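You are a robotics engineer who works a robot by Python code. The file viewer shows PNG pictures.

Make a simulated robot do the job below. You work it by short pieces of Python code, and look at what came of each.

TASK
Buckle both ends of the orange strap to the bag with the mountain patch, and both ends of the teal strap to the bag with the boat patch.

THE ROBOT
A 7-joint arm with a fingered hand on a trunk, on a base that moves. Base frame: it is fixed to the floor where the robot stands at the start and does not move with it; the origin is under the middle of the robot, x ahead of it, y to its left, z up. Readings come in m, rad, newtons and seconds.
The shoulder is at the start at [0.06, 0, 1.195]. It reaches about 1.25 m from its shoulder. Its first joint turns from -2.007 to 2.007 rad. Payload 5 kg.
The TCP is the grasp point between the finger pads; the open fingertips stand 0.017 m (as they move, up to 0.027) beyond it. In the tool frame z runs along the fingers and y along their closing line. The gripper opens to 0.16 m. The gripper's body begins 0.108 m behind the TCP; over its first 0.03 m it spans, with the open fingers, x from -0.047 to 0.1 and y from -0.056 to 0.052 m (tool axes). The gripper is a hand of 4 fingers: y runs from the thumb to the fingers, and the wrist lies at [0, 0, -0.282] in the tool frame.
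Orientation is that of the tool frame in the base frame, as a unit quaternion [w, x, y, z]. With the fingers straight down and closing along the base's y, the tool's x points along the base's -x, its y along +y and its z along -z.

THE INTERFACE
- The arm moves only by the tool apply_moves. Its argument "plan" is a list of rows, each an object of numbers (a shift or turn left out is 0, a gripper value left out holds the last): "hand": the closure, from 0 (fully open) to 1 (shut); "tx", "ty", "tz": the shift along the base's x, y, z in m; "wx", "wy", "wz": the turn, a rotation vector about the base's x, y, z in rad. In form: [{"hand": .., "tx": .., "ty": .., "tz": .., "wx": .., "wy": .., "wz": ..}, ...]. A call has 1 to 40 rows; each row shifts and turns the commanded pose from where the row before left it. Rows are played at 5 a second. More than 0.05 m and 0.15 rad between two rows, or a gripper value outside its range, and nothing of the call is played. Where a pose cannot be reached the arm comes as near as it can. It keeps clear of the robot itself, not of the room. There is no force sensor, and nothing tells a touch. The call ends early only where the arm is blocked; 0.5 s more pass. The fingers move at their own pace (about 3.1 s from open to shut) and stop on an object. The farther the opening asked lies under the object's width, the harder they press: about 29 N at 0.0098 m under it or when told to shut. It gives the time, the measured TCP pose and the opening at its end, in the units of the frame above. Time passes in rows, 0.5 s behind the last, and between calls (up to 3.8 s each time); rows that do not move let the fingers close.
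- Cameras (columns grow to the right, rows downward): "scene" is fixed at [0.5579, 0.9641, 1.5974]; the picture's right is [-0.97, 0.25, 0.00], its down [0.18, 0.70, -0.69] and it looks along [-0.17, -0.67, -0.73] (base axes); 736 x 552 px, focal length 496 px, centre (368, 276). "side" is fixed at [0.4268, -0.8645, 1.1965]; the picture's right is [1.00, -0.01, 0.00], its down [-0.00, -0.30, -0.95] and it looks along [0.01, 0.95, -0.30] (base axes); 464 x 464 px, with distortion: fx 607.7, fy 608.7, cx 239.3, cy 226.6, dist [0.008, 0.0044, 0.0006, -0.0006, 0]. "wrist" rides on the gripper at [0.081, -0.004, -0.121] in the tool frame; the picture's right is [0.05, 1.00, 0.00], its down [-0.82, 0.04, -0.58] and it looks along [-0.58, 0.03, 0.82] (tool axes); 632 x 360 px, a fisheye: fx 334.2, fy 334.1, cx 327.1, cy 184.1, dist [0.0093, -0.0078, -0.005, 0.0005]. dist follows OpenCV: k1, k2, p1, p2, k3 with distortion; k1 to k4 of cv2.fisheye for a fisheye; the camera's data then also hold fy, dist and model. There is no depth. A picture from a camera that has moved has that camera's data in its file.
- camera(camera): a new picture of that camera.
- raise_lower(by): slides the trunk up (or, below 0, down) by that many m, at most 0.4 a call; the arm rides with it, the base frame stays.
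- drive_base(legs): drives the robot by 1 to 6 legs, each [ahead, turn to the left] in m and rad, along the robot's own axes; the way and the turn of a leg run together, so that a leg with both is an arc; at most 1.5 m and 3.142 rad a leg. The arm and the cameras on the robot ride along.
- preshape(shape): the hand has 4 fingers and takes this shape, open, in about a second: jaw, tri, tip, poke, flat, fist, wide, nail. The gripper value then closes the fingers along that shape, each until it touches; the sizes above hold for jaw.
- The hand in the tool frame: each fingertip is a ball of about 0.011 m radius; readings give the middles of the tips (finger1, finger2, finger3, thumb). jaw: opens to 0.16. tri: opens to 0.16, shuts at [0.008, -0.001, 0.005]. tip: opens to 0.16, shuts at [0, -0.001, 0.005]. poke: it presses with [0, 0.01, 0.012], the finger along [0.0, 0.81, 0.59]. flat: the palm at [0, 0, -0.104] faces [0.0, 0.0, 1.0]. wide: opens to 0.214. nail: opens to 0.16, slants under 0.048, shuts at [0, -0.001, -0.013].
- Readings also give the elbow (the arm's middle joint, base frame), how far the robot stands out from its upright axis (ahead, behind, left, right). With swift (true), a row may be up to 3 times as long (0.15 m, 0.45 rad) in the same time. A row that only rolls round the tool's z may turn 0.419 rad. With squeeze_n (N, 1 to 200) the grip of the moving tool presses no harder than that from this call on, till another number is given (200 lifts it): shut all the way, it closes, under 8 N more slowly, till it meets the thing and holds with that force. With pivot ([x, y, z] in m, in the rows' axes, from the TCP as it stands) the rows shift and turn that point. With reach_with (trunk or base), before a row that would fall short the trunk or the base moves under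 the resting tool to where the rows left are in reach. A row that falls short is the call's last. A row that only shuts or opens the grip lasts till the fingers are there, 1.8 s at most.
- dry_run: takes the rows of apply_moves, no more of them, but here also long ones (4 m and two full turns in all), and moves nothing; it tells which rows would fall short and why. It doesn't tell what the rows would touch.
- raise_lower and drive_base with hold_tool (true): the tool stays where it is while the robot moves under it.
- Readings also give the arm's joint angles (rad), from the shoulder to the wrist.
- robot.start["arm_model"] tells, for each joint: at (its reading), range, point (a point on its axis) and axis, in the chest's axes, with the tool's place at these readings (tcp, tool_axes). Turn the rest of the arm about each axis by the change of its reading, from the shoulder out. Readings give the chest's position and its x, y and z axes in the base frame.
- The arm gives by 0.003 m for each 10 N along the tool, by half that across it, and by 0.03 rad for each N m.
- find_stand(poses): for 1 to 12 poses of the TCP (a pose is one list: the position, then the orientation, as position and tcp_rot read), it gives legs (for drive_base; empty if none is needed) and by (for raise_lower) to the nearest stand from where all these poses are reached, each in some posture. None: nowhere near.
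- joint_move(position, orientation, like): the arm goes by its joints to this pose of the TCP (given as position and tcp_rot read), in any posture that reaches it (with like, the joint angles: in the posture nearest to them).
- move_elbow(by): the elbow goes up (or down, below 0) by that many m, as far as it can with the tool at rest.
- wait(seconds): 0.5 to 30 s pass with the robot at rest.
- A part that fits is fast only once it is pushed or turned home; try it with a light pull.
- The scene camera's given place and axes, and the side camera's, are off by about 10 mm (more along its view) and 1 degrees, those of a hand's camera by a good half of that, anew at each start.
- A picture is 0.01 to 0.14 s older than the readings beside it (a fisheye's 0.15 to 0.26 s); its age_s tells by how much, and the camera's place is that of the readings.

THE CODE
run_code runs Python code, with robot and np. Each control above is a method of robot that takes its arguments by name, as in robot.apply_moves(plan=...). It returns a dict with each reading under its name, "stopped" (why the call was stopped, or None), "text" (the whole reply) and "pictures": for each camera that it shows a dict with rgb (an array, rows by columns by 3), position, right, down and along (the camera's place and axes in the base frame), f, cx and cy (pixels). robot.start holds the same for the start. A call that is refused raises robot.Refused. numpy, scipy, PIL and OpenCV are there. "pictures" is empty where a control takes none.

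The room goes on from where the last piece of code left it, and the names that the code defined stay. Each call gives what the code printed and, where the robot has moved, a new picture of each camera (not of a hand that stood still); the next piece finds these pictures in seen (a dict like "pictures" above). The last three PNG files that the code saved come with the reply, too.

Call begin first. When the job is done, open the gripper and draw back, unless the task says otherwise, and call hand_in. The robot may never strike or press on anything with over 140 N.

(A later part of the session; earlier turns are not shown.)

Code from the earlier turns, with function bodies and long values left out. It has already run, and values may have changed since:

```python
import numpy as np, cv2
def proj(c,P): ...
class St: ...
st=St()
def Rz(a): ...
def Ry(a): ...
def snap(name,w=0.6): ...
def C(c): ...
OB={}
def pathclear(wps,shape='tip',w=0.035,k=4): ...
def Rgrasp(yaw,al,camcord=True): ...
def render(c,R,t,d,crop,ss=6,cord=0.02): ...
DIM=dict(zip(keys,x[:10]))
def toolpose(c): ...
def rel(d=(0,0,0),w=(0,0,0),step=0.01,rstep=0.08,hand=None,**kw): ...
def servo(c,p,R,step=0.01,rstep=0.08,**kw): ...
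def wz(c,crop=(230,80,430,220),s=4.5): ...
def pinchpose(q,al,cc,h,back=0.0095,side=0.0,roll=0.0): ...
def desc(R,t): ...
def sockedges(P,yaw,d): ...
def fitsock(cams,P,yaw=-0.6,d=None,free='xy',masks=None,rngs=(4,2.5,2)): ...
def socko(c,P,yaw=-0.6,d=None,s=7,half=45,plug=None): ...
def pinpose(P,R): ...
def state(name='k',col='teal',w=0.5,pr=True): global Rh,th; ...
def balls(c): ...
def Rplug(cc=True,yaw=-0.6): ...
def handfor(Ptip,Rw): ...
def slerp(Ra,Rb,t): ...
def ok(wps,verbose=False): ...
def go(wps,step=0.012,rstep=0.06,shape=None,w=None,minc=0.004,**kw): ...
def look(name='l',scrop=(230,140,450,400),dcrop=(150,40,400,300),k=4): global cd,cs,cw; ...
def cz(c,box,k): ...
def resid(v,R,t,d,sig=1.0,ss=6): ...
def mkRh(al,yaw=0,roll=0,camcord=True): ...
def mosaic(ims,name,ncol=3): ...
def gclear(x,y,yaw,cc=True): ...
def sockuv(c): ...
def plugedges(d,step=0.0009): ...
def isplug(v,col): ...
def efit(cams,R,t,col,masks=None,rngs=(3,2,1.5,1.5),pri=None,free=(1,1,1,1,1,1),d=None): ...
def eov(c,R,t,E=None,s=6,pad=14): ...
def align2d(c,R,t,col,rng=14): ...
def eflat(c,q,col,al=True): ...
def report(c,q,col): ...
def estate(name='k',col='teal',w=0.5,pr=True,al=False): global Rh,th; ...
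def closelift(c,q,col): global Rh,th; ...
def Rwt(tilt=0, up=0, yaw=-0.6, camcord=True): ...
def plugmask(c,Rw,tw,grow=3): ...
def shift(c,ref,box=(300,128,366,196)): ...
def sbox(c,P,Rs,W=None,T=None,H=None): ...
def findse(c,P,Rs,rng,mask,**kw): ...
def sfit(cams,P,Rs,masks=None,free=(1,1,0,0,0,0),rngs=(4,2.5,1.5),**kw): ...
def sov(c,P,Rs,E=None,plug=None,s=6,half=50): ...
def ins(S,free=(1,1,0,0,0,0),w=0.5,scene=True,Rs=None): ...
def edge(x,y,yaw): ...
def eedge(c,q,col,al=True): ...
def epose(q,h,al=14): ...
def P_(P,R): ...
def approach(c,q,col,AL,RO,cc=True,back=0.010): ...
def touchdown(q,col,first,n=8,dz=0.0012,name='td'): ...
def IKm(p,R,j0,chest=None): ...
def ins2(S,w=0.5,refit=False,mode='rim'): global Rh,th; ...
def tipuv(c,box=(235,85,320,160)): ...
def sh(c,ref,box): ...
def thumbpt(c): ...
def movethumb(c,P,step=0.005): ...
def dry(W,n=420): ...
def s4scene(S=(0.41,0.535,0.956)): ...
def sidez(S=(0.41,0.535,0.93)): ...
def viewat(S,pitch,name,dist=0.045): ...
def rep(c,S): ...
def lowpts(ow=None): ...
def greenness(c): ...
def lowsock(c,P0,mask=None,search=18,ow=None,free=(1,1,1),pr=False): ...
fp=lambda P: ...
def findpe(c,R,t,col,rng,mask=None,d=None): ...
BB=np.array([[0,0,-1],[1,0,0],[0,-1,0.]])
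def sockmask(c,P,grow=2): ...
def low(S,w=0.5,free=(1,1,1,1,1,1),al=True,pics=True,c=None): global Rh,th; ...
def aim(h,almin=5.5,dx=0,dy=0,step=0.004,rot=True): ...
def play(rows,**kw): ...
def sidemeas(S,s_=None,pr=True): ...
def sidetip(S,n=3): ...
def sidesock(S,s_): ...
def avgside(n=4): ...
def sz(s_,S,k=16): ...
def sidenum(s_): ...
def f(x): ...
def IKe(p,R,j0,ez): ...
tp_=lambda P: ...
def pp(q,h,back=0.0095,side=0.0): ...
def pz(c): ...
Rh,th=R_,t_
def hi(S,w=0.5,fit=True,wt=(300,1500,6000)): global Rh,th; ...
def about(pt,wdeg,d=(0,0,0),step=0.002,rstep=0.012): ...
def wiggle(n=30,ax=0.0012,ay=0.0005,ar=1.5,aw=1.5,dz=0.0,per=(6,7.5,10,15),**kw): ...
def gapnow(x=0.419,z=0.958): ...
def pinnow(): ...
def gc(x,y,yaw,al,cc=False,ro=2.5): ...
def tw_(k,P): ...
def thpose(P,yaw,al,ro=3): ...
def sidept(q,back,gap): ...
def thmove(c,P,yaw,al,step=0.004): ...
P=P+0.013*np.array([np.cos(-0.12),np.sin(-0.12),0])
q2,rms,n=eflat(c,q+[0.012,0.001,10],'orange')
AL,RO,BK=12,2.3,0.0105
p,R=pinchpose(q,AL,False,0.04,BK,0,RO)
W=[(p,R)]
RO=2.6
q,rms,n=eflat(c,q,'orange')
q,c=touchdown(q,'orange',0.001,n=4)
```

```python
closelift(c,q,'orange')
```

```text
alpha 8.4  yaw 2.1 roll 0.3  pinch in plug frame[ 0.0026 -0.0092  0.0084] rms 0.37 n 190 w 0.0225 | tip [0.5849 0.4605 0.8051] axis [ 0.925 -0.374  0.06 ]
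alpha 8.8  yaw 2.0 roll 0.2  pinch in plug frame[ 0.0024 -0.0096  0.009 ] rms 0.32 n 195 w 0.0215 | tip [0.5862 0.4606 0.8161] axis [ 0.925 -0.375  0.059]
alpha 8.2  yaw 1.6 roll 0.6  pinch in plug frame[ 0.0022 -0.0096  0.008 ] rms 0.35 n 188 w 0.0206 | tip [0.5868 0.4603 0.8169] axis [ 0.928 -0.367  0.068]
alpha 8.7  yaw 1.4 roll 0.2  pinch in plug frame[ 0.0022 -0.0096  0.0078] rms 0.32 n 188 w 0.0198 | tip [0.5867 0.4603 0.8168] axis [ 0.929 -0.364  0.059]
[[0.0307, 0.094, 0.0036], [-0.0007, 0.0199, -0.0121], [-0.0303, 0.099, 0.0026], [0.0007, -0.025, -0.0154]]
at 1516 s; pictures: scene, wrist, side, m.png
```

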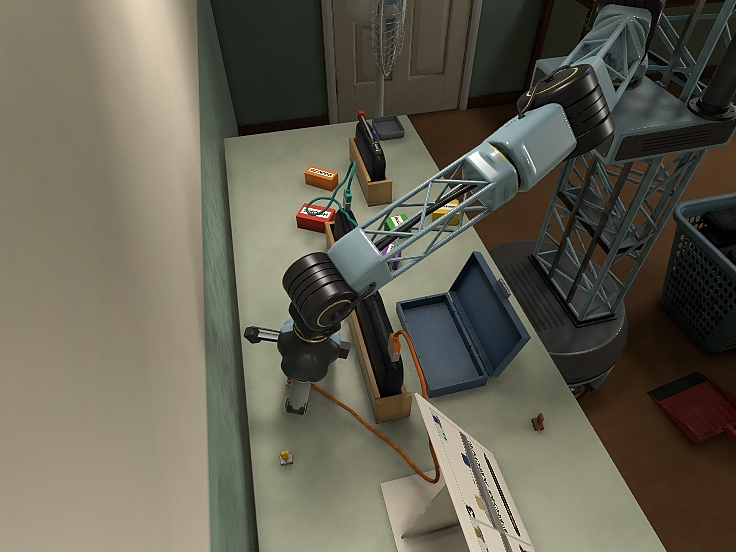

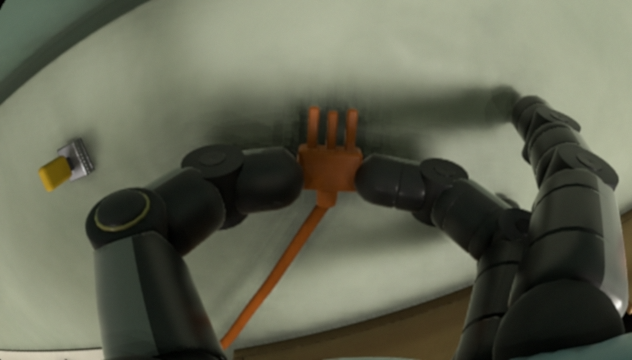

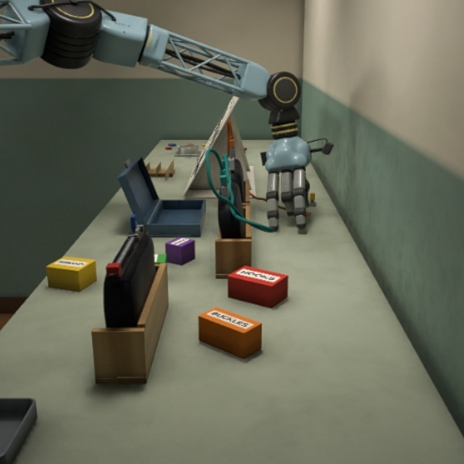

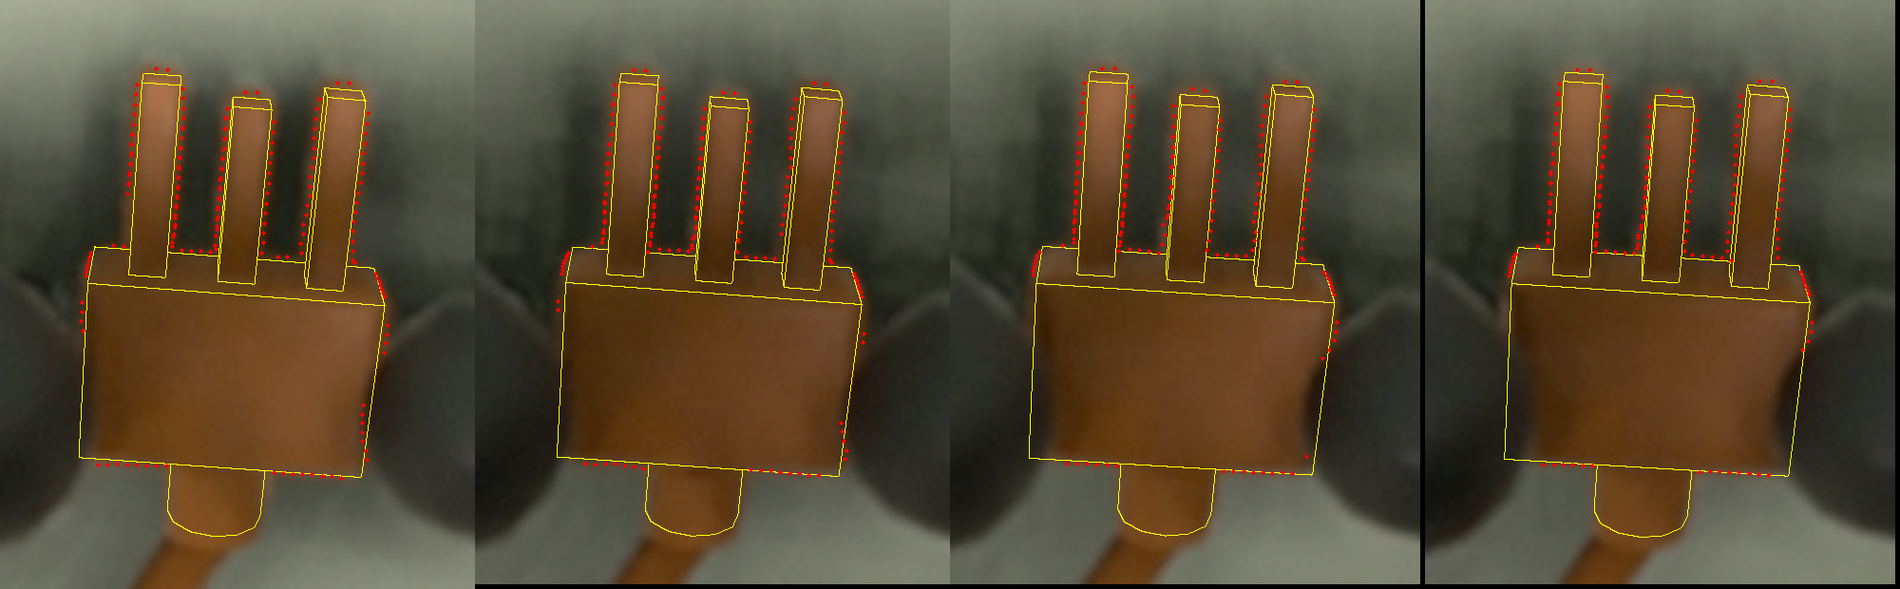

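```python
Rh_t,th_t=Rh.copy(),th.copy()
R=st.R.copy(); W=[pinpose((0.56,0.46,0.85),R),pinpose((0.56,0.40,0.92),R),pinpose((0.545,0.36,1.0),Rgrasp(-25,5,False))]
pathclear(W,'nail',0.02); print(dry(W)); go(W,step=0.012,rstep=0.04); c,Rw,tw=estate('g','orange',al=True); print(st.r['joint angles'])
```

```text
leg 0 table -0.001(sparein), standM 0.030(sparetip), wall 0.033(cam), bagM 0.034(palm)
 leg 1 table 0.026(sparein), standM 0.030(sparetip), standB 0.031(sparetip), wall 0.033(cam)
 leg 2 wall 0.033(cam), bagB 0.041(sparetip), S2 0.049(sparetip), standB 0.052(sparein)
every row is in reach
alpha 11.4  yaw 1.2 roll 0.3  pinch in plug frame[ 0.0022 -0.0105  0.0061] rms 0.32 n 200 w 0.0198 | tip [0.5684 0.3474 0.9908] axis [ 0.891 -0.441 -0.108]
[-0.859, 1.127, -0.929, 1.107, -2.318, -1.189, -1.103]
at 1521 s; pictures: scene, wrist, side
```

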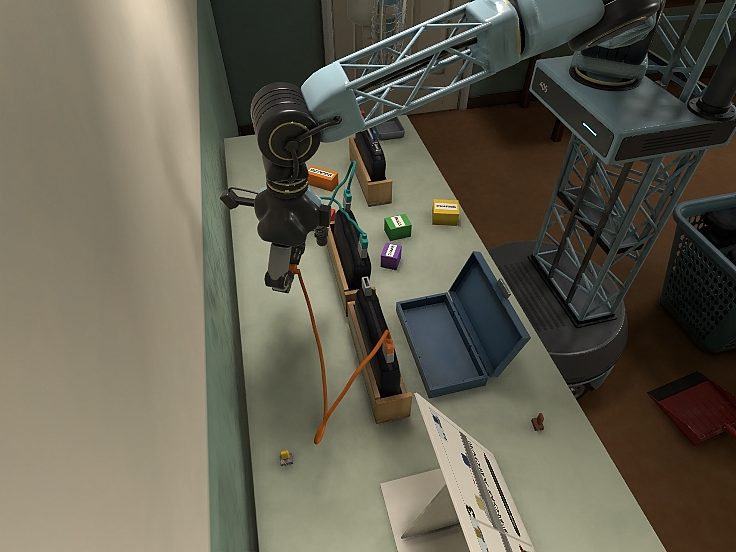

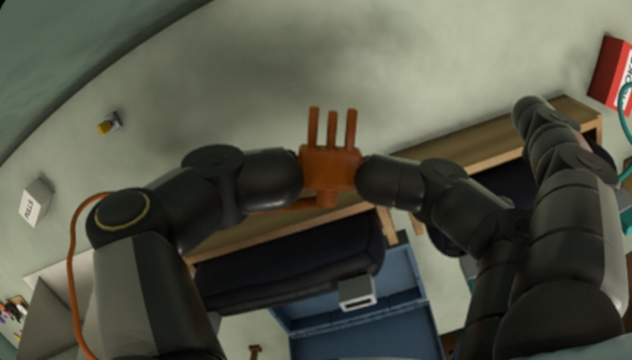

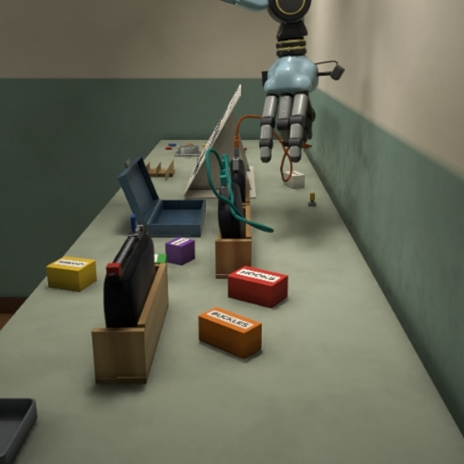

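```python
OB['ocord']=(np.array([0.48,0.60,0.98]),np.array([0.07,0.07,0.062]),np.eye(3))
Pk={5:(0.535,0.355,1.04),4:(0.52,0.35,1.06),3:(0.505,0.35,1.07),2:(0.49,0.355,1.07),1:(0.475,0.365,1.07),0:(0.46,0.375,1.07)}
W=[tw_(k,np.array(Pk[k])) for k in (5,4,3,2,1,0)]; pathclear(W,'nail',0.02,k=3); print(dry(W))
go(W[:3],step=0.012,rstep=0.06); c,Rw,tw=estate('g','orange',al=True); print(st.r['joint angles'],st.r['elbow'])
```

```text
leg 0 wall 0.025(cam), S2 0.047(sparetip), bagB 0.057(sparein)
 leg 1 wall 0.025(cam), S2 0.049(sparein), bagB 0.093(sparein)
 leg 2 wall 0.034(wrist), S2 0.041(sparein), S3 0.081(sparein)
 leg 3 S2 0.054(sparein), S3 0.070(sparein), arch 0.072(cam)
 leg 4 S2 0.044(cam), ocord 0.054(sparetip), S3 0.070(sparein)
 leg 5 ocord 0.020(sparetip), S2 0.044(cam), O1 0.054(sparetip)
every row is in reach
alpha 9.4  yaw 0.9 roll -0.4  pinch in plug frame[ 0.0022 -0.0099  0.0071] rms 0.28 n 190 w 0.0198 | tip [0.5061 0.3362 1.0455] axis [-0.017 -0.623 -0.782]
[-0.653, 0.908, -0.733, 1.419, -1.751, -1.328, -0.489] [0.0873, 0.2277, 1.4656]
at 1527 s; pictures: scene, wrist, side
```

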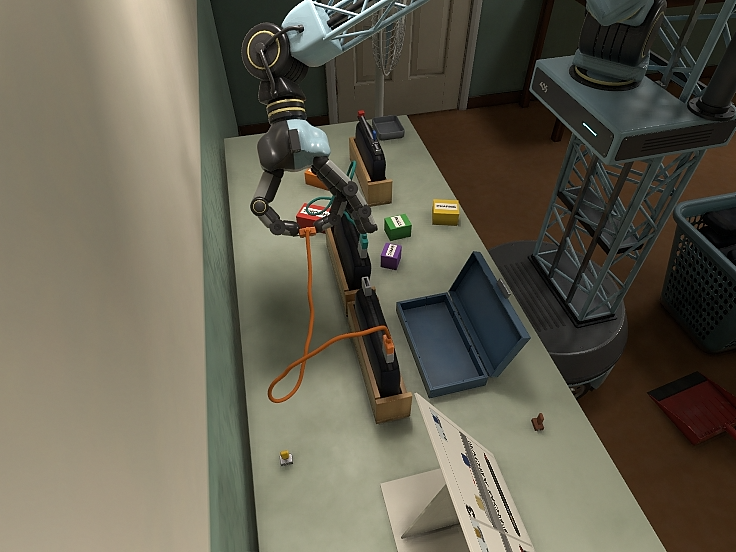

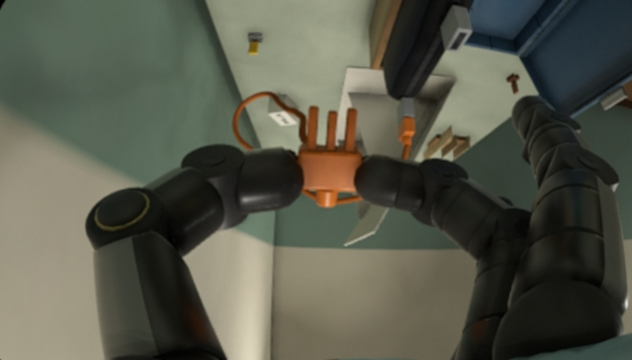

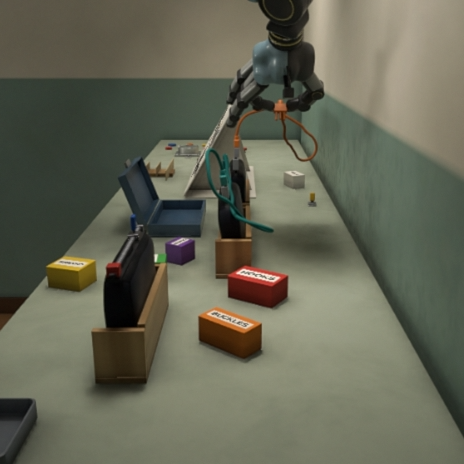

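```python
Pk={2:(0.475,0.355,1.08),1:(0.445,0.365,1.085),0:(0.425,0.38,1.085)}
W=[tw_(k,np.array(Pk[k])) for k in (2,1,0)]; pathclear(W,'nail',0.02,k=3); print(dry(W))
for w_ in W:
    go([w_],step=0.012,rstep=0.06); print(st.r['joint angles'],st.r['elbow'])
c,Rw,tw=estate('g','orange',al=True)
```

```text
leg 0 S2 0.055(sparein), arch 0.074(cam), S3 0.078(sparein)
 leg 1 ocord 0.066(sparetip), S2 0.067(cam), arch 0.076(cam)
 leg 2 ocord 0.019(sparetip), O1 0.063(sparetip), S2 0.075(cam)
every row is in reach
[-0.771, 0.723, -0.684, 1.862, -1.244, -0.974, -0.613] [0.0195, 0.228, 1.5346]
[-1.075, 0.691, -0.754, 2.122, -0.346, -0.77, -0.922] [-0.068, 0.2879, 1.5484]
[-1.534, 1.019, -1.058, 2.063, 0.648, -0.463, -1.105] [-0.2068, 0.435, 1.4297]
alpha 16.7  yaw 0.9 roll -0.5  pinch in plug frame[ 0.0027 -0.0114  0.0058] rms 0.38 n 190 w 0.0192 | tip [0.4321 0.376  1.0562] axis [ 0.034  0.018 -0.999]
at 1536 s; pictures: scene, wrist, side
```

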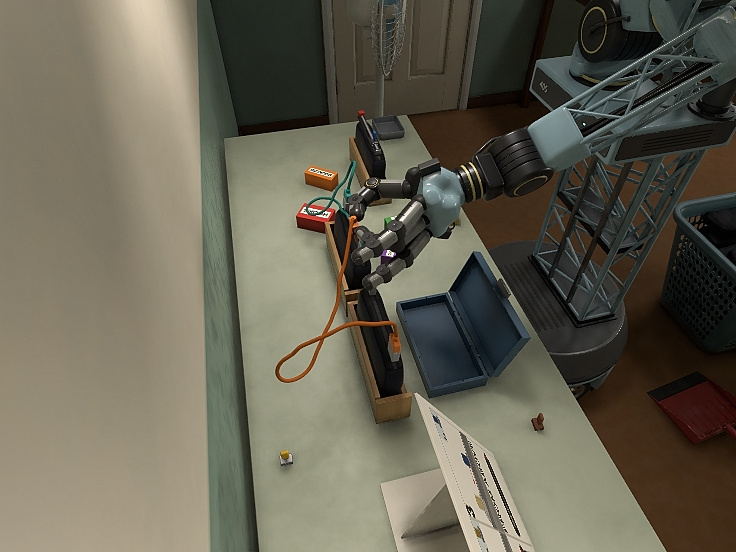

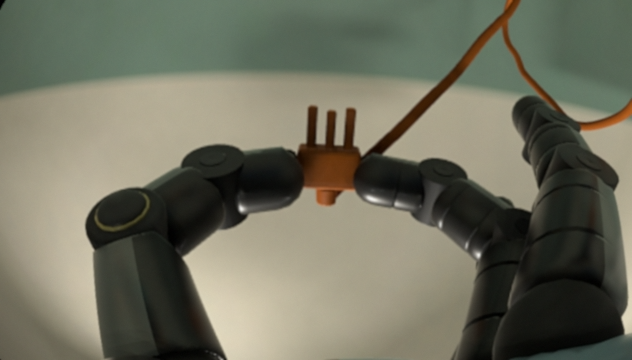

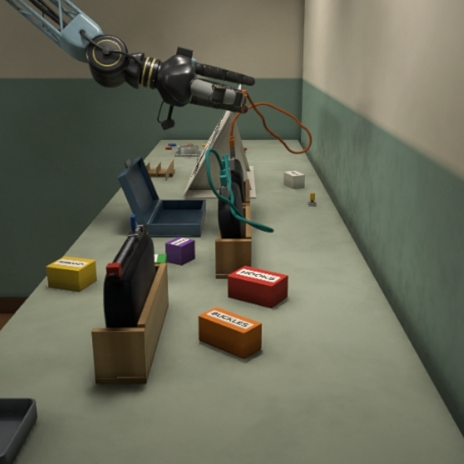

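```python
sd=avgside(4); u,v=proj(C(sd),tw)[0].astype(int)
def sideov(sd,Rw,tw,box,s=12):
    im=wz(sd,box,s); lab=render(C(sd),Rw,tw,DIM,box,s,0).astype(int); e=np.zeros(lab.shape,bool); e[1:]|=lab[1:]!=lab[:-1]; e[:,1:]|=lab[:,1:]!=lab[:,:-1]; im=im.copy(); im[e]=(255,255,0); return im
box=(u-20,v-22,u+20,v+22)
mosaic([wz(sd,box,14),sideov(sd,Rw,tw,box,14),wz(sd,(215,130,255,175),14),estate.im],'a.png',2)
```

```text
at 1536 s; pictures: a.png
```

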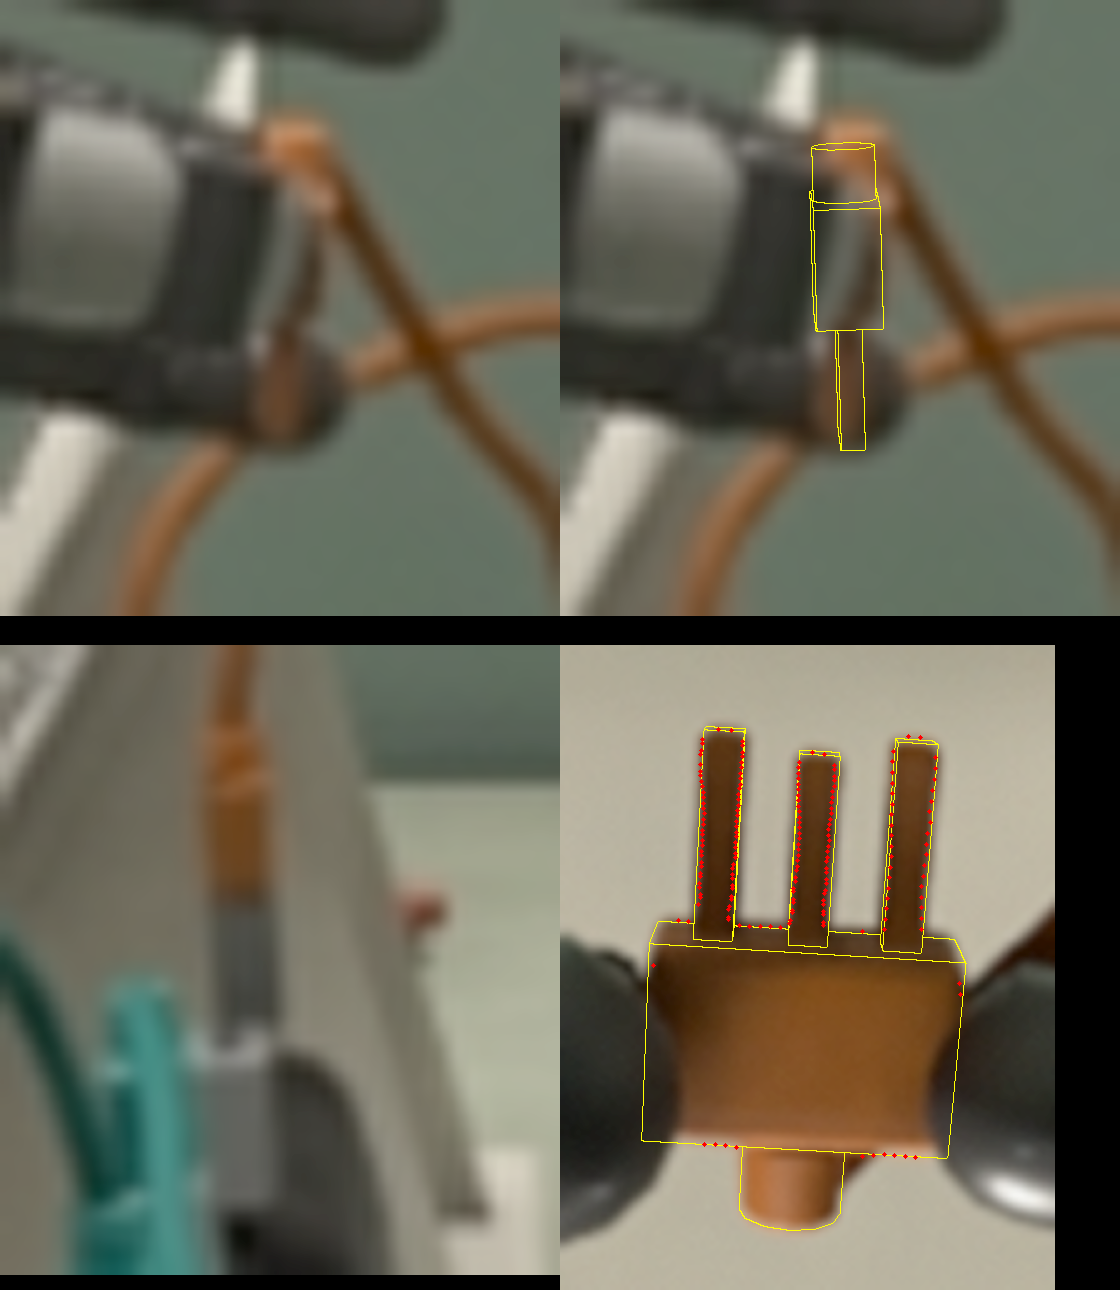

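```python
def setal(a_):
    global Rh,th
    a=Rh[:,1]; cur=np.degrees(np.arctan2(a[2],abs(a[0]))); ctr=th+Rh@np.array([0,-0.005,0])
    Rh=Ry(cur-a_)@Rh; th=ctr-Rh@np.array([0,-0.005,0]); print(desc(Rh,th))
setal(11.6)
RS=Rz(-0.6)@Ry(-3.3); S3=np.array([0.408,0.392,0.957])
OB['S3']=(np.array([0.409,0.392,0.944]),)+OB['S3'][1:]; OB['bagM']=(np.array([0.413,0.464,0.865]),)+OB['bagM'][1:]; OB.pop('ocord')
p,R=handfor(S3+[0,0,0.028],RS@BB); pe,Re=handfor(S3+[0,0,-0.0177],RS@BB); print(p,np.degrees(np.arcsin(-R[2,2])))
W=[(p+[0,0,0.03],R),(p,R)]; pathclear(W+[(pe,Re)],'nail',0.02,k=6); print(dry(W+[(pe,Re)]))
go(W,step=0.01,rstep=0.04); print(st.r['joint angles'],st.r['elbow'])
c=snap('i',0.5); sd=avgside(4); p0,R_=toolpose(c); Rw=R_@Rh; tw=p0+R_@th; box=(212,118,252,172)
mosaic([wz(sd,box,14),sideov(sd,Rw,tw,box,14)],'a.png',2)
```

```text
alpha 11.6  yaw 0.9 roll -0.5  pinch in plug frame[ 0.0027 -0.0109  0.0064]
[0.4119 0.3949 1.0129] 8.298925584598848
 leg 0 O1 0.016(sparetip), S4 0.045(sparetip), S2 0.059(thumb), bagM 0.070(sparein), lid 0.072(cam), S3 0.075(thumbtip)
 leg 1 O1 -0.005(sparetip), S4 0.018(sparetip), S2 0.036(thumb), bagM 0.040(sparein), S3 0.045(thumbtip), lid 0.061(cam)
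 leg 2 O1 -0.005(sparetip), bagM -0.005(sparein), S3 0.001(thumbtip), S4 0.005(sparetip), S2 0.023(thumb), lid 0.026(wrist)
every row is in reach
[-1.613, 1.26, -1.037, 2.049, 0.883, -0.541, -1.079] [-0.2424, 0.4828, 1.3159]
at 1539 s; pictures: scene, wrist, side, a.png
```

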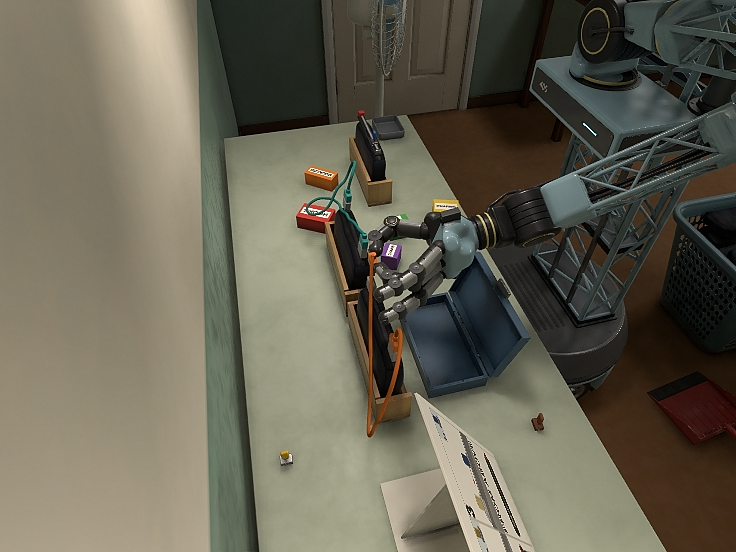

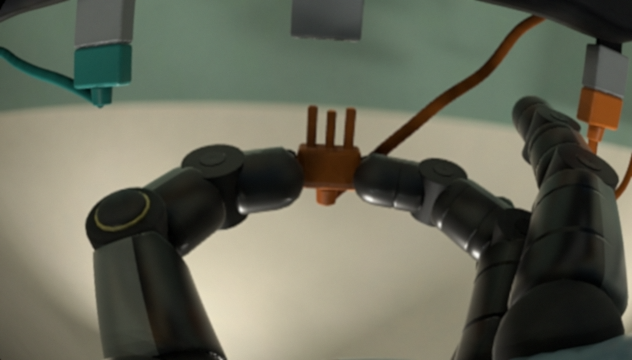

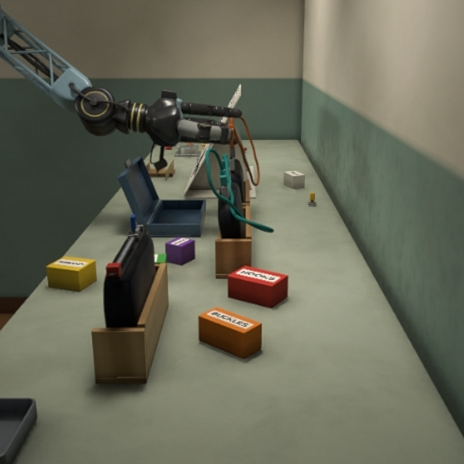

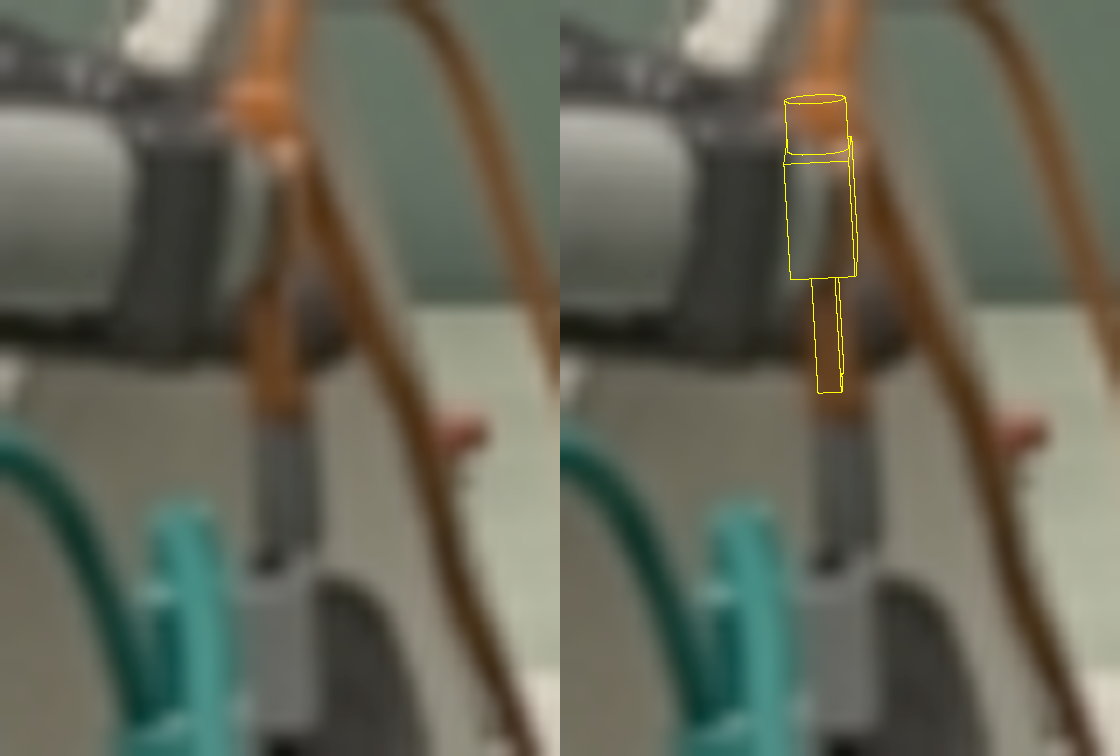

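```python
c=low(S3,free=(1,1,1,0,0,1),c=c); im0=low.im
print('roll',lowsock.roll)
aim(0.009,almin=5.5,step=0.005)
c=low(low.P,free=(1,1,1,0,0,1)); print('roll',lowsock.roll); sidetip(S3,4); sd=avgside(4); sidesock(low.P,sd)
p0,R_=toolpose(c); Rw=R_@Rh; tw=p0+R_@th; box=(214,126,250,174)
mosaic([im0,low.im,wz(sd,box,14),sideov(sd,Rw,tw,box,14)],'a.png',2)
```

```text
alpha 11.6  yaw 0.7 roll -0.5  pinch in plug frame[ 0.0026 -0.011   0.0074] rms 0.35 n 194 [-0.82 -0.29] w 0.0192
sock [0.4048 0.3885 0.9573] [21 21 32] 0.41 | tip-sock mm [ 4.3  4.4 27.5] rot err [-0.3  0.2  0.3] hand al 8.5 tcp [0.4105 0.3959 1.0129] w 0.0192
roll -0.22793892624827516
   alpha 11.6  yaw 1.0 roll -0.5  pinch in plug frame[ 0.0028 -0.0108  0.0077] rms 0.45 n 196 [-0.59 -0.07] w 0.0192
sock [0.4056 0.3889 0.957 ] [21 21 32] 0.16 | tip-sock mm [0.7 0.6 8.9] rot err [ 0.5  0.1 -0.3] hand al 8.4 tcp [0.4084 0.3923 0.9937] w 0.0192
roll -0.20239593313695867
side: model tip 230.53 154.69 sock 230.46 158.94 | 149:233.20(28) 150:232.27(27) 151:231.45(29) 152:230.78(29) 153:230.74(26) 154:231.35(20) 155:232.68(12)
side sock rows: [224 225 226 227 228 229 230 231 232 233 234 235]
                [50 80 93 81 66 68 70 72 72 70 49 31]
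at 1541 s; pictures: scene, wrist, side, a.png
```

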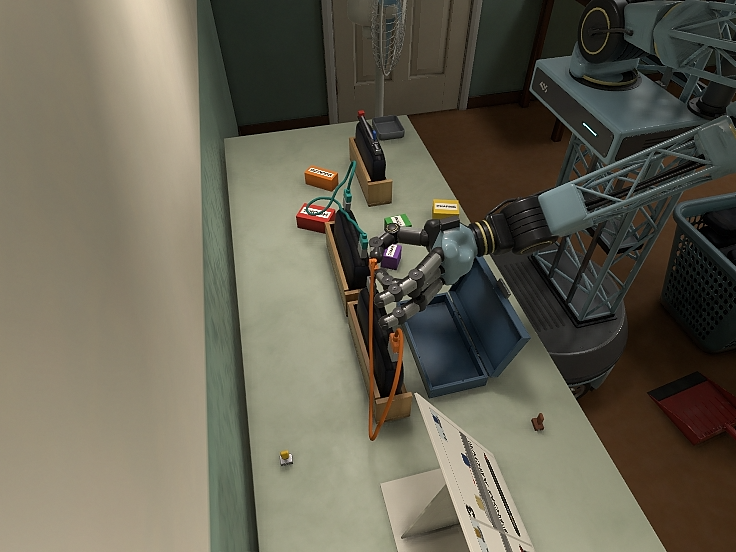

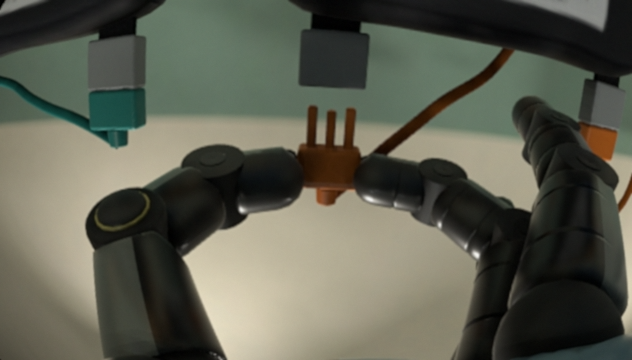

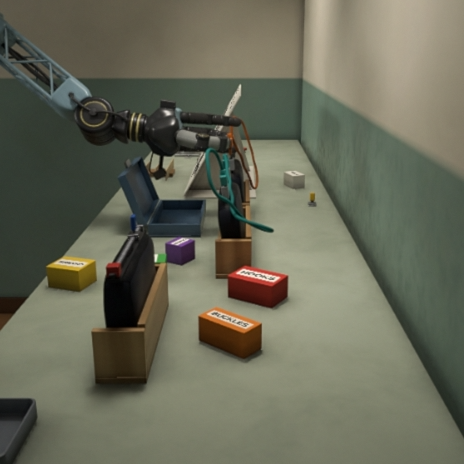

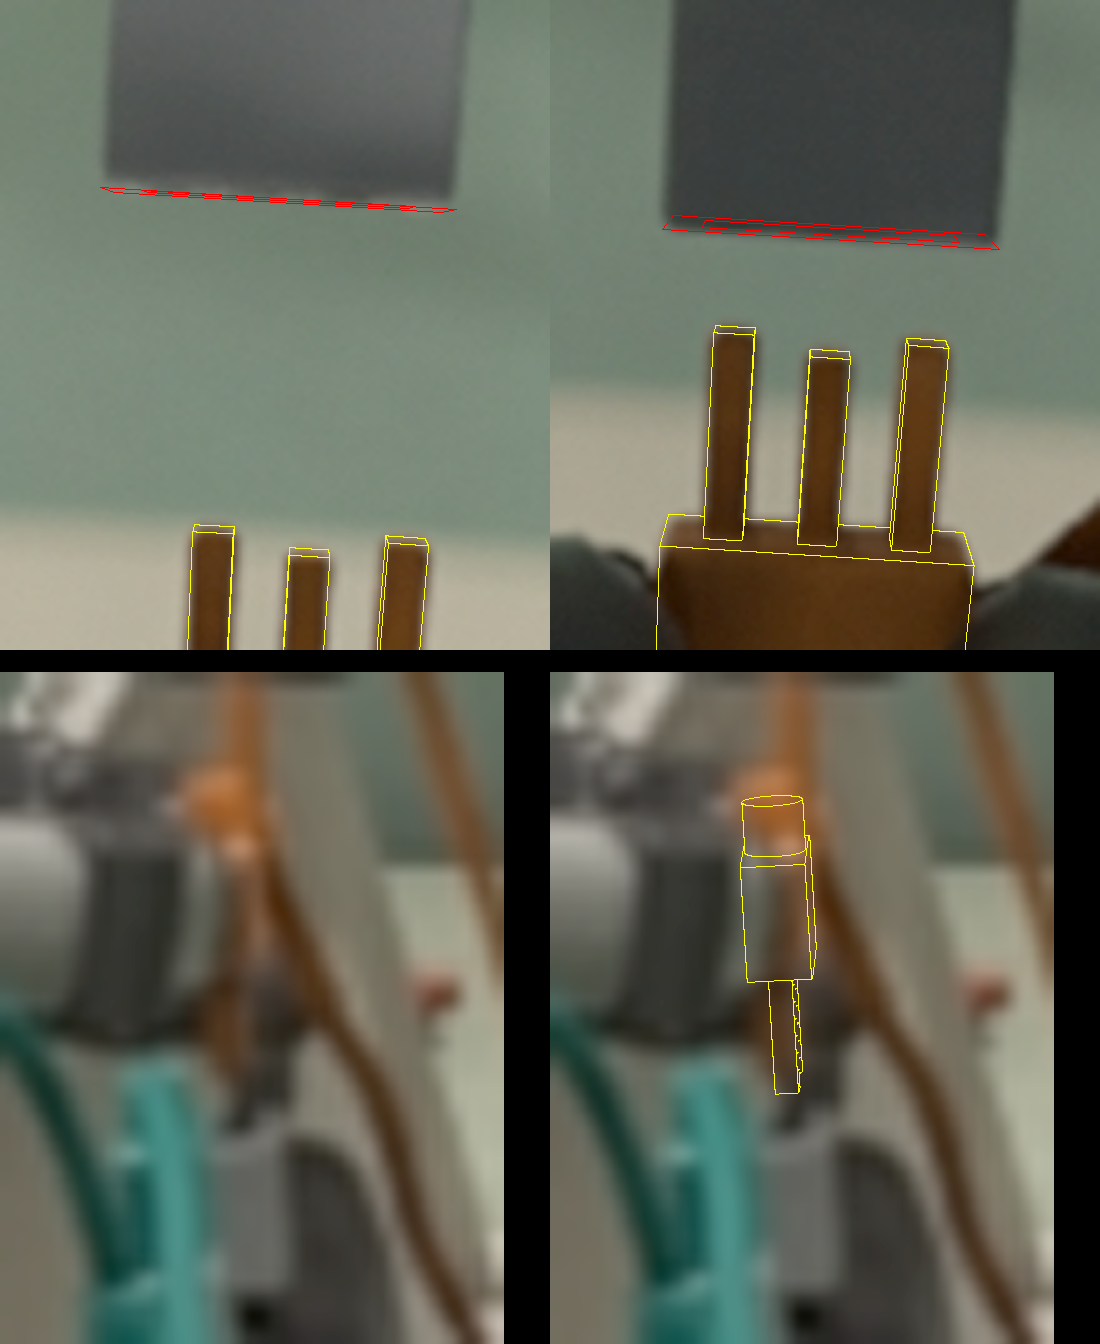

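```python
def sideprof(rows,n=5,u0=224,u1=238):
    sd=avgside(n); im=sd['rgb'].astype(np.float32); O=im[...,0]-0.6*im[...,1]-0.4*im[...,2]; G=im.mean(2)
    print('    ',' '.join('%3d'%u for u in range(u0,u1)),'  |  grey')
    for y in rows: print(y,' '+' '.join('%3d'%v for v in O[y,u0:u1]),' | ',' '.join('%3d'%v for v in G[y,u0:u1]))
    return sd
about(low.tip,(0,-1.8,0),d=(0.0038,-0.0006,-0.003),step=0.003,rstep=0.02)
setal(11.0)
c=low(low.P,free=(1,1,1,0,0,1)); sd=sideprof(list(range(150,162))+[163,166])
p0,R_=toolpose(c); Rw=R_@Rh; tw=p0+R_@th; box=(214,126,250,174)
mosaic([low.raw,low.im,wz(sd,box,14),low.scn],'a.png',2)
```

```text
alpha 11.0  yaw 1.0 roll -0.5  pinch in plug frame[ 0.0028 -0.0107  0.0078]
   alpha 11.0  yaw 0.8 roll -0.5  pinch in plug frame[ 0.0027 -0.0106  0.0077] rms 0.48 n 195 [-0.41 -0.19] w 0.0192
sock [0.4054 0.3882 0.9571] [21 21 32] 0.10 | tip-sock mm [2.3 0.1 5.6] rot err [ 0.4 -1.1 -0.2] hand al 6.6 tcp [0.4094 0.391  0.9905] w 0.0192
     224 225 226 227 228 229 230 231 232 233 234 235 236 237   |  grey
150    1   0   1   2   8  17  27  29  24  13  10  14  22  28  |   27  26  33  51  45  32  28  36  48  36  31  31  31  28
151    0   0   0   3   9  21  31  32  24  13   7  10  17  25  |   27  25  29  29  24  26  33  41  50  33  26  25  25  26
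152   -8  -9  -7   0   9  23  34  35  26  14   7   6  12  21  |   24  25  26  18  15  27  38  43  47  28  21  18  18  27
153  -25 -27 -20  -8   7  23  35  37  29  15   6   4   9  16  |   44  44  39  22  16  27  40  44  45  25  17  16  33  51
154  -45 -46 -35 -16   3  21  35  38  30  15   7   6   8  13  |   80  82  78  53  39  40  45  47  51  30  23  41  73  88
155  -58 -58 -45 -22   0  18  33  36  27  15   8   7   8  11  |   90  87  74  70  70  67  52  49  55  39  41  77  97 100
156  -61 -64 -52 -30  -7  11  26  28  23  13   8   8   9  10  |   83  88  73  70  75  71  54  46  47  36  43  82  98  99
157  -61 -67 -58 -39 -17   1  14  18  13   9   7   8   9  10  |   79  90  78  70  78  68  46  34  45  52  61  89  98 100
158  -61 -67 -63 -47 -27  -6   5   8   8   6   6   7   8   9  |   74  89  83  74  78  62  35  27  52  71  75  84  93  98
159  -61 -68 -65 -52 -31 -12   0   3   4   4   5   6   6   7  |   80  90  88  80  78  68  58  57  69  72  54  44  53  69
160  -58 -66 -65 -53 -33 -13  -2   1   2   3   3   4   4   5  |   89  90  90  78  73  77  75  69  73  70  43  24  26  35
161  -54 -64 -65 -54 -34 -15  -4   0   2   2   3   3   3   4  |   63  84  91  77  64  65  66  67  69  68  43  26  25  24
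163  -49 -60 -65 -58 -40 -20  -5   0   1   2   2   3   2   3  |   45  77  93  82  65  64  65  67  69  71  48  29  31  33
166  -46 -57 -66 -61 -42 -21  -6   0   1   1   2   2   2   2  |   42  73  94  86  71  70  68  67  71  72  57  34  29  31
at 1542 s; pictures: scene, wrist, side, a.png
```

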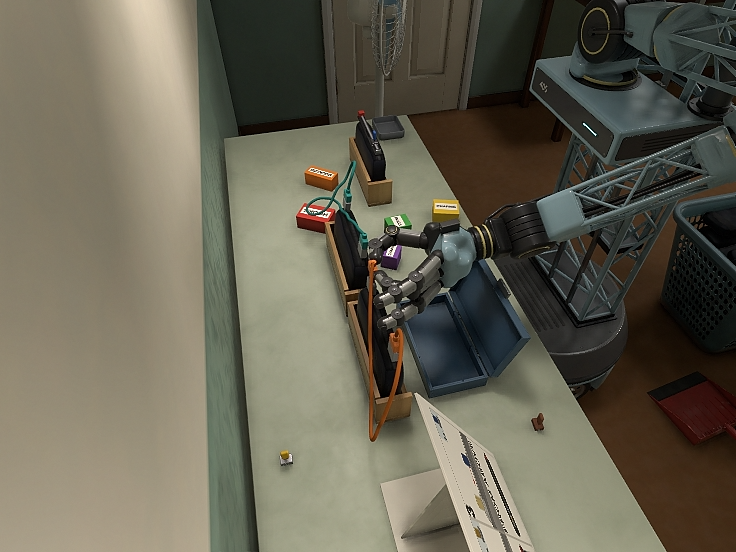

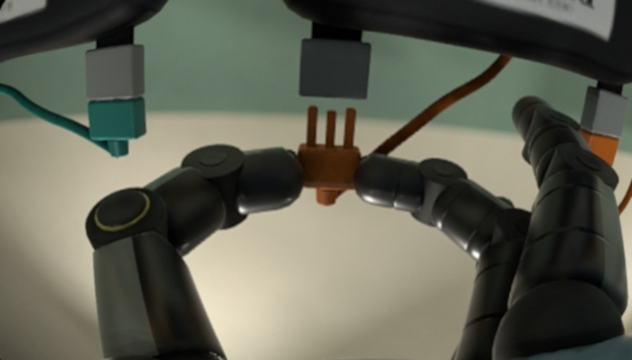

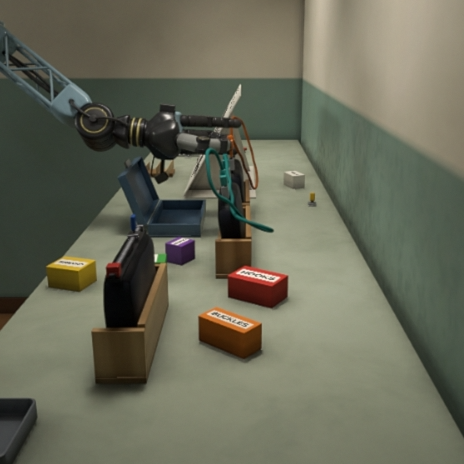

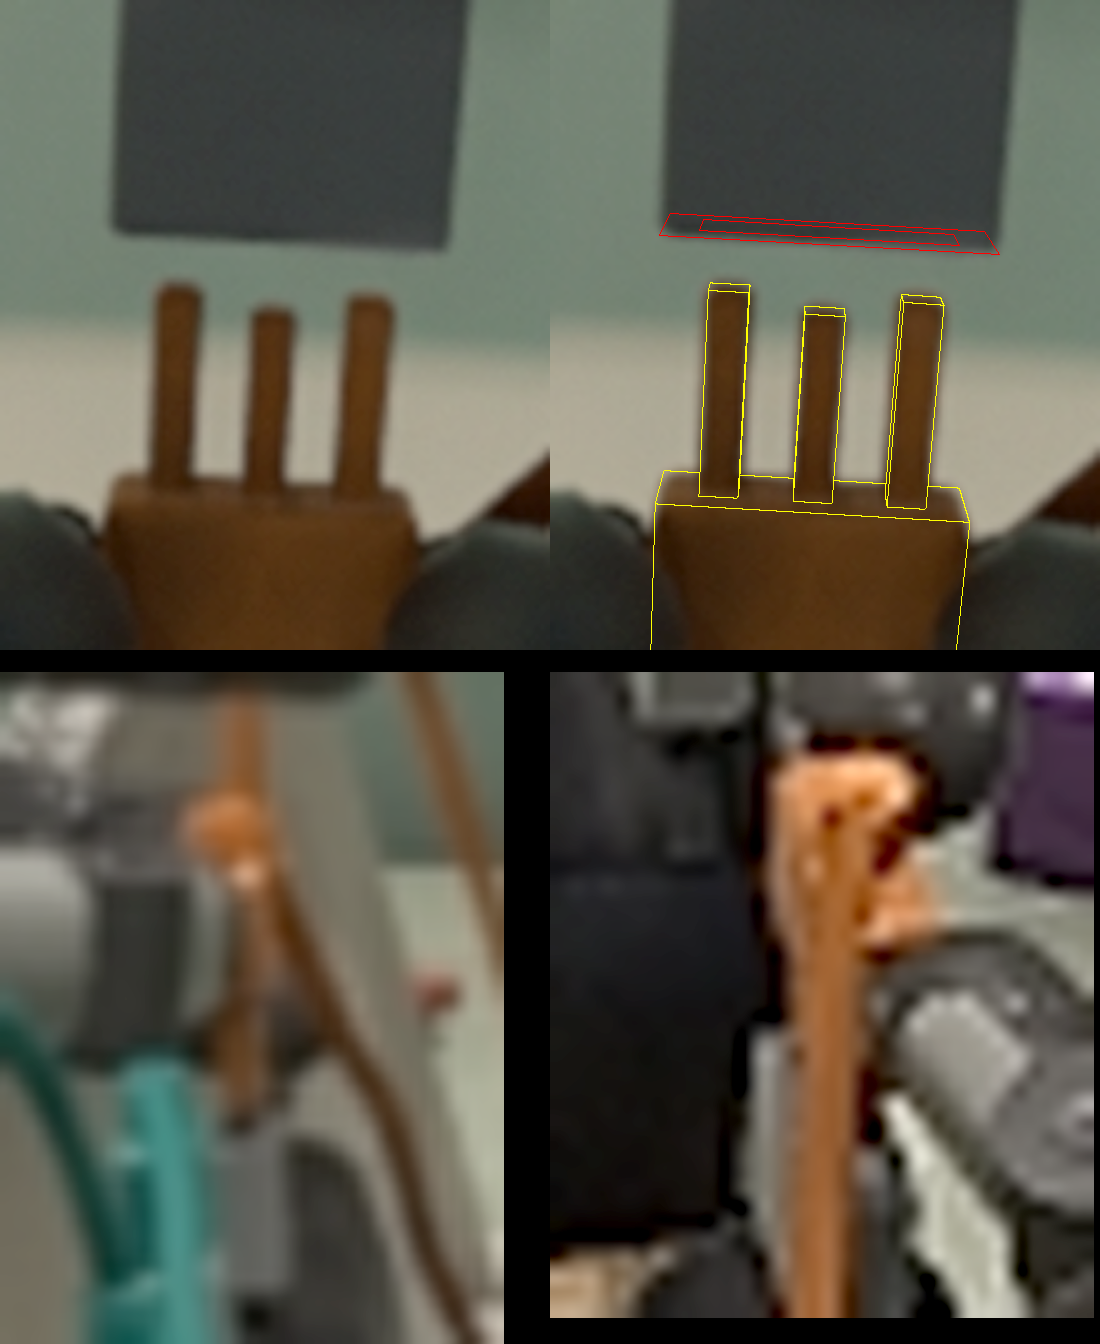

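```python
ims=[]
def step_in(dz,dx=None,dy=0.0):
    rel((dz*0.058 if dx is None else dx,dy,-dz),step=0.002)
    c=low(low.P,free=(1,1,1,0,0,0),al=False); ims.append(low.raw); return c
c=step_in(0.0045,dx=0.0006); c=step_in(0.0035); sd=avgside(3)
mosaic(ims+[wz(sd,(214,126,250,174),14)],'a.png',3)
```

```text
alpha 11.0  yaw 0.8 roll -0.5  pinch in plug frame[ 0.0027 -0.0102  0.0087] rms 0.48 n 182 [-0.25 -0.05] w 0.0192
sock [0.4061 0.3884 0.9578] [21 21 13] 0.22 | tip-sock mm [4.1 0.1 1.8] rot err [ 0.3 -1.2 -0.1] hand al 6.5 tcp [0.4112 0.3913 0.9871] w 0.0192
   alpha 11.0  yaw 0.8 roll -0.5  pinch in plug frame[ 0.0027 -0.0104  0.0081] rms 0.44 n 153 [-0.22 -0.12] w 0.0192
sock [0.4088 0.3872 0.9584] [21 21 10] 0.16 | tip-sock mm [ 2.1 -0.5 -1.6] rot err [ 0.4 -1.1 -0.3] hand al 6.6 tcp [0.4128 0.3895 0.9844] w 0.0192
at 1545 s; pictures: scene, wrist, side, a.png
```

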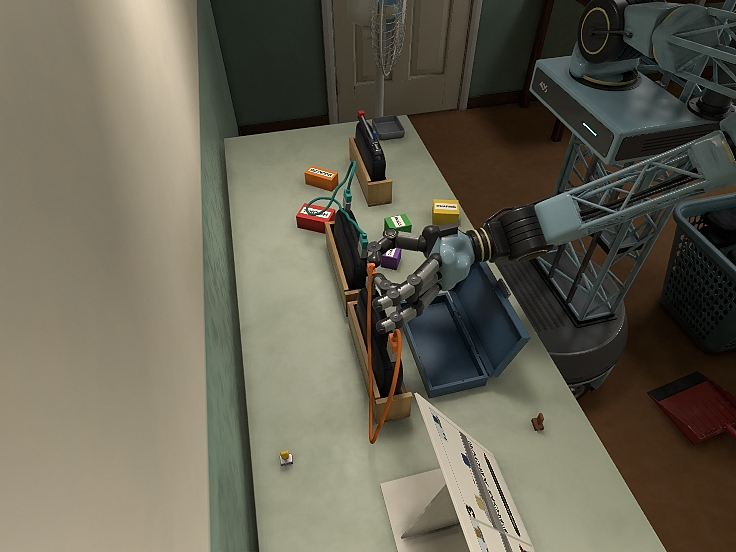

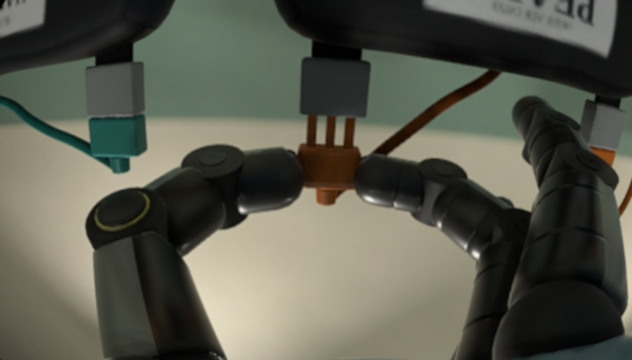

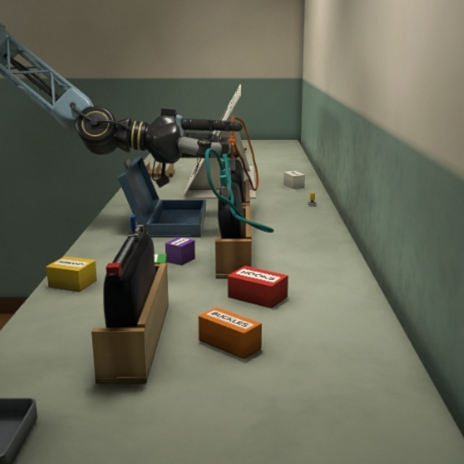

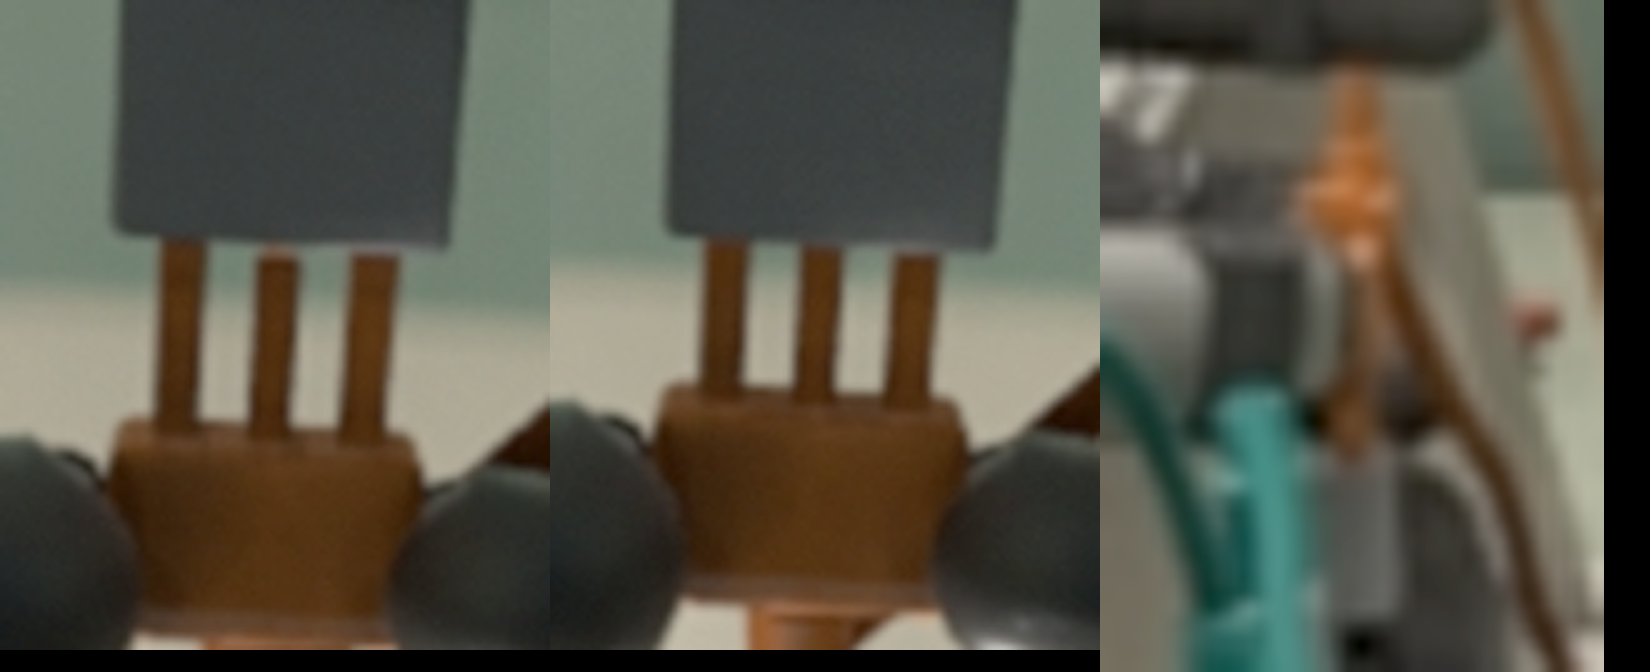

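```python
ims=[]; d0=low.d[2]
for k in range(3):
    c=step_in(0.002)
    if d0-low.d[2]<0.0006 or st.r['gripper_width']<0.0183: break
    d0=low.d[2]
sd=avgside(3); mosaic(ims+[wz(sd,(214,126,250,174),13)],'a.png',2)
```

```text
alpha 11.0  yaw 0.8 roll -0.5  pinch in plug frame[ 0.0027 -0.0103  0.0078] rms 0.45 n 140 [-0.05 -0.19] w 0.0192
sock [0.4087 0.3877 0.9568] [21 21 11] 0.19 | tip-sock mm [ 1.3 -0.3 -2.9] rot err [ 0.3 -1.1 -0.3] hand al 6.6 tcp [0.4122 0.3903 0.9814] w 0.0192
   alpha 11.0  yaw 0.8 roll -0.5  pinch in plug frame[ 0.0026 -0.0099  0.0086] rms 0.41 n 127 [-0.43 -0.28] w 0.0192
sock [0.4099 0.3876 0.957 ] [21 21 11] 0.12 | tip-sock mm [ 1.5 -0.4 -3.8] rot err [ 0.4 -1.1 -0.2] hand al 6.6 tcp [0.4129 0.3899 0.9803] w 0.0192
   alpha 11.0  yaw 0.8 roll -0.5  pinch in plug frame[ 0.0027 -0.0095  0.0082] rms 0.35 n 121 [-0.16 -0.34] w 0.0192
sock [0.4099 0.3871 0.9571] [21 21 10] 0.10 | tip-sock mm [ 0.3 -0.2 -4.5] rot err [ 0.4 -1.3 -0.3] hand al 6.4 tcp [0.4121 0.3896 0.9792] w 0.0192
at 1549 s; pictures: scene, wrist, side, a.png
```

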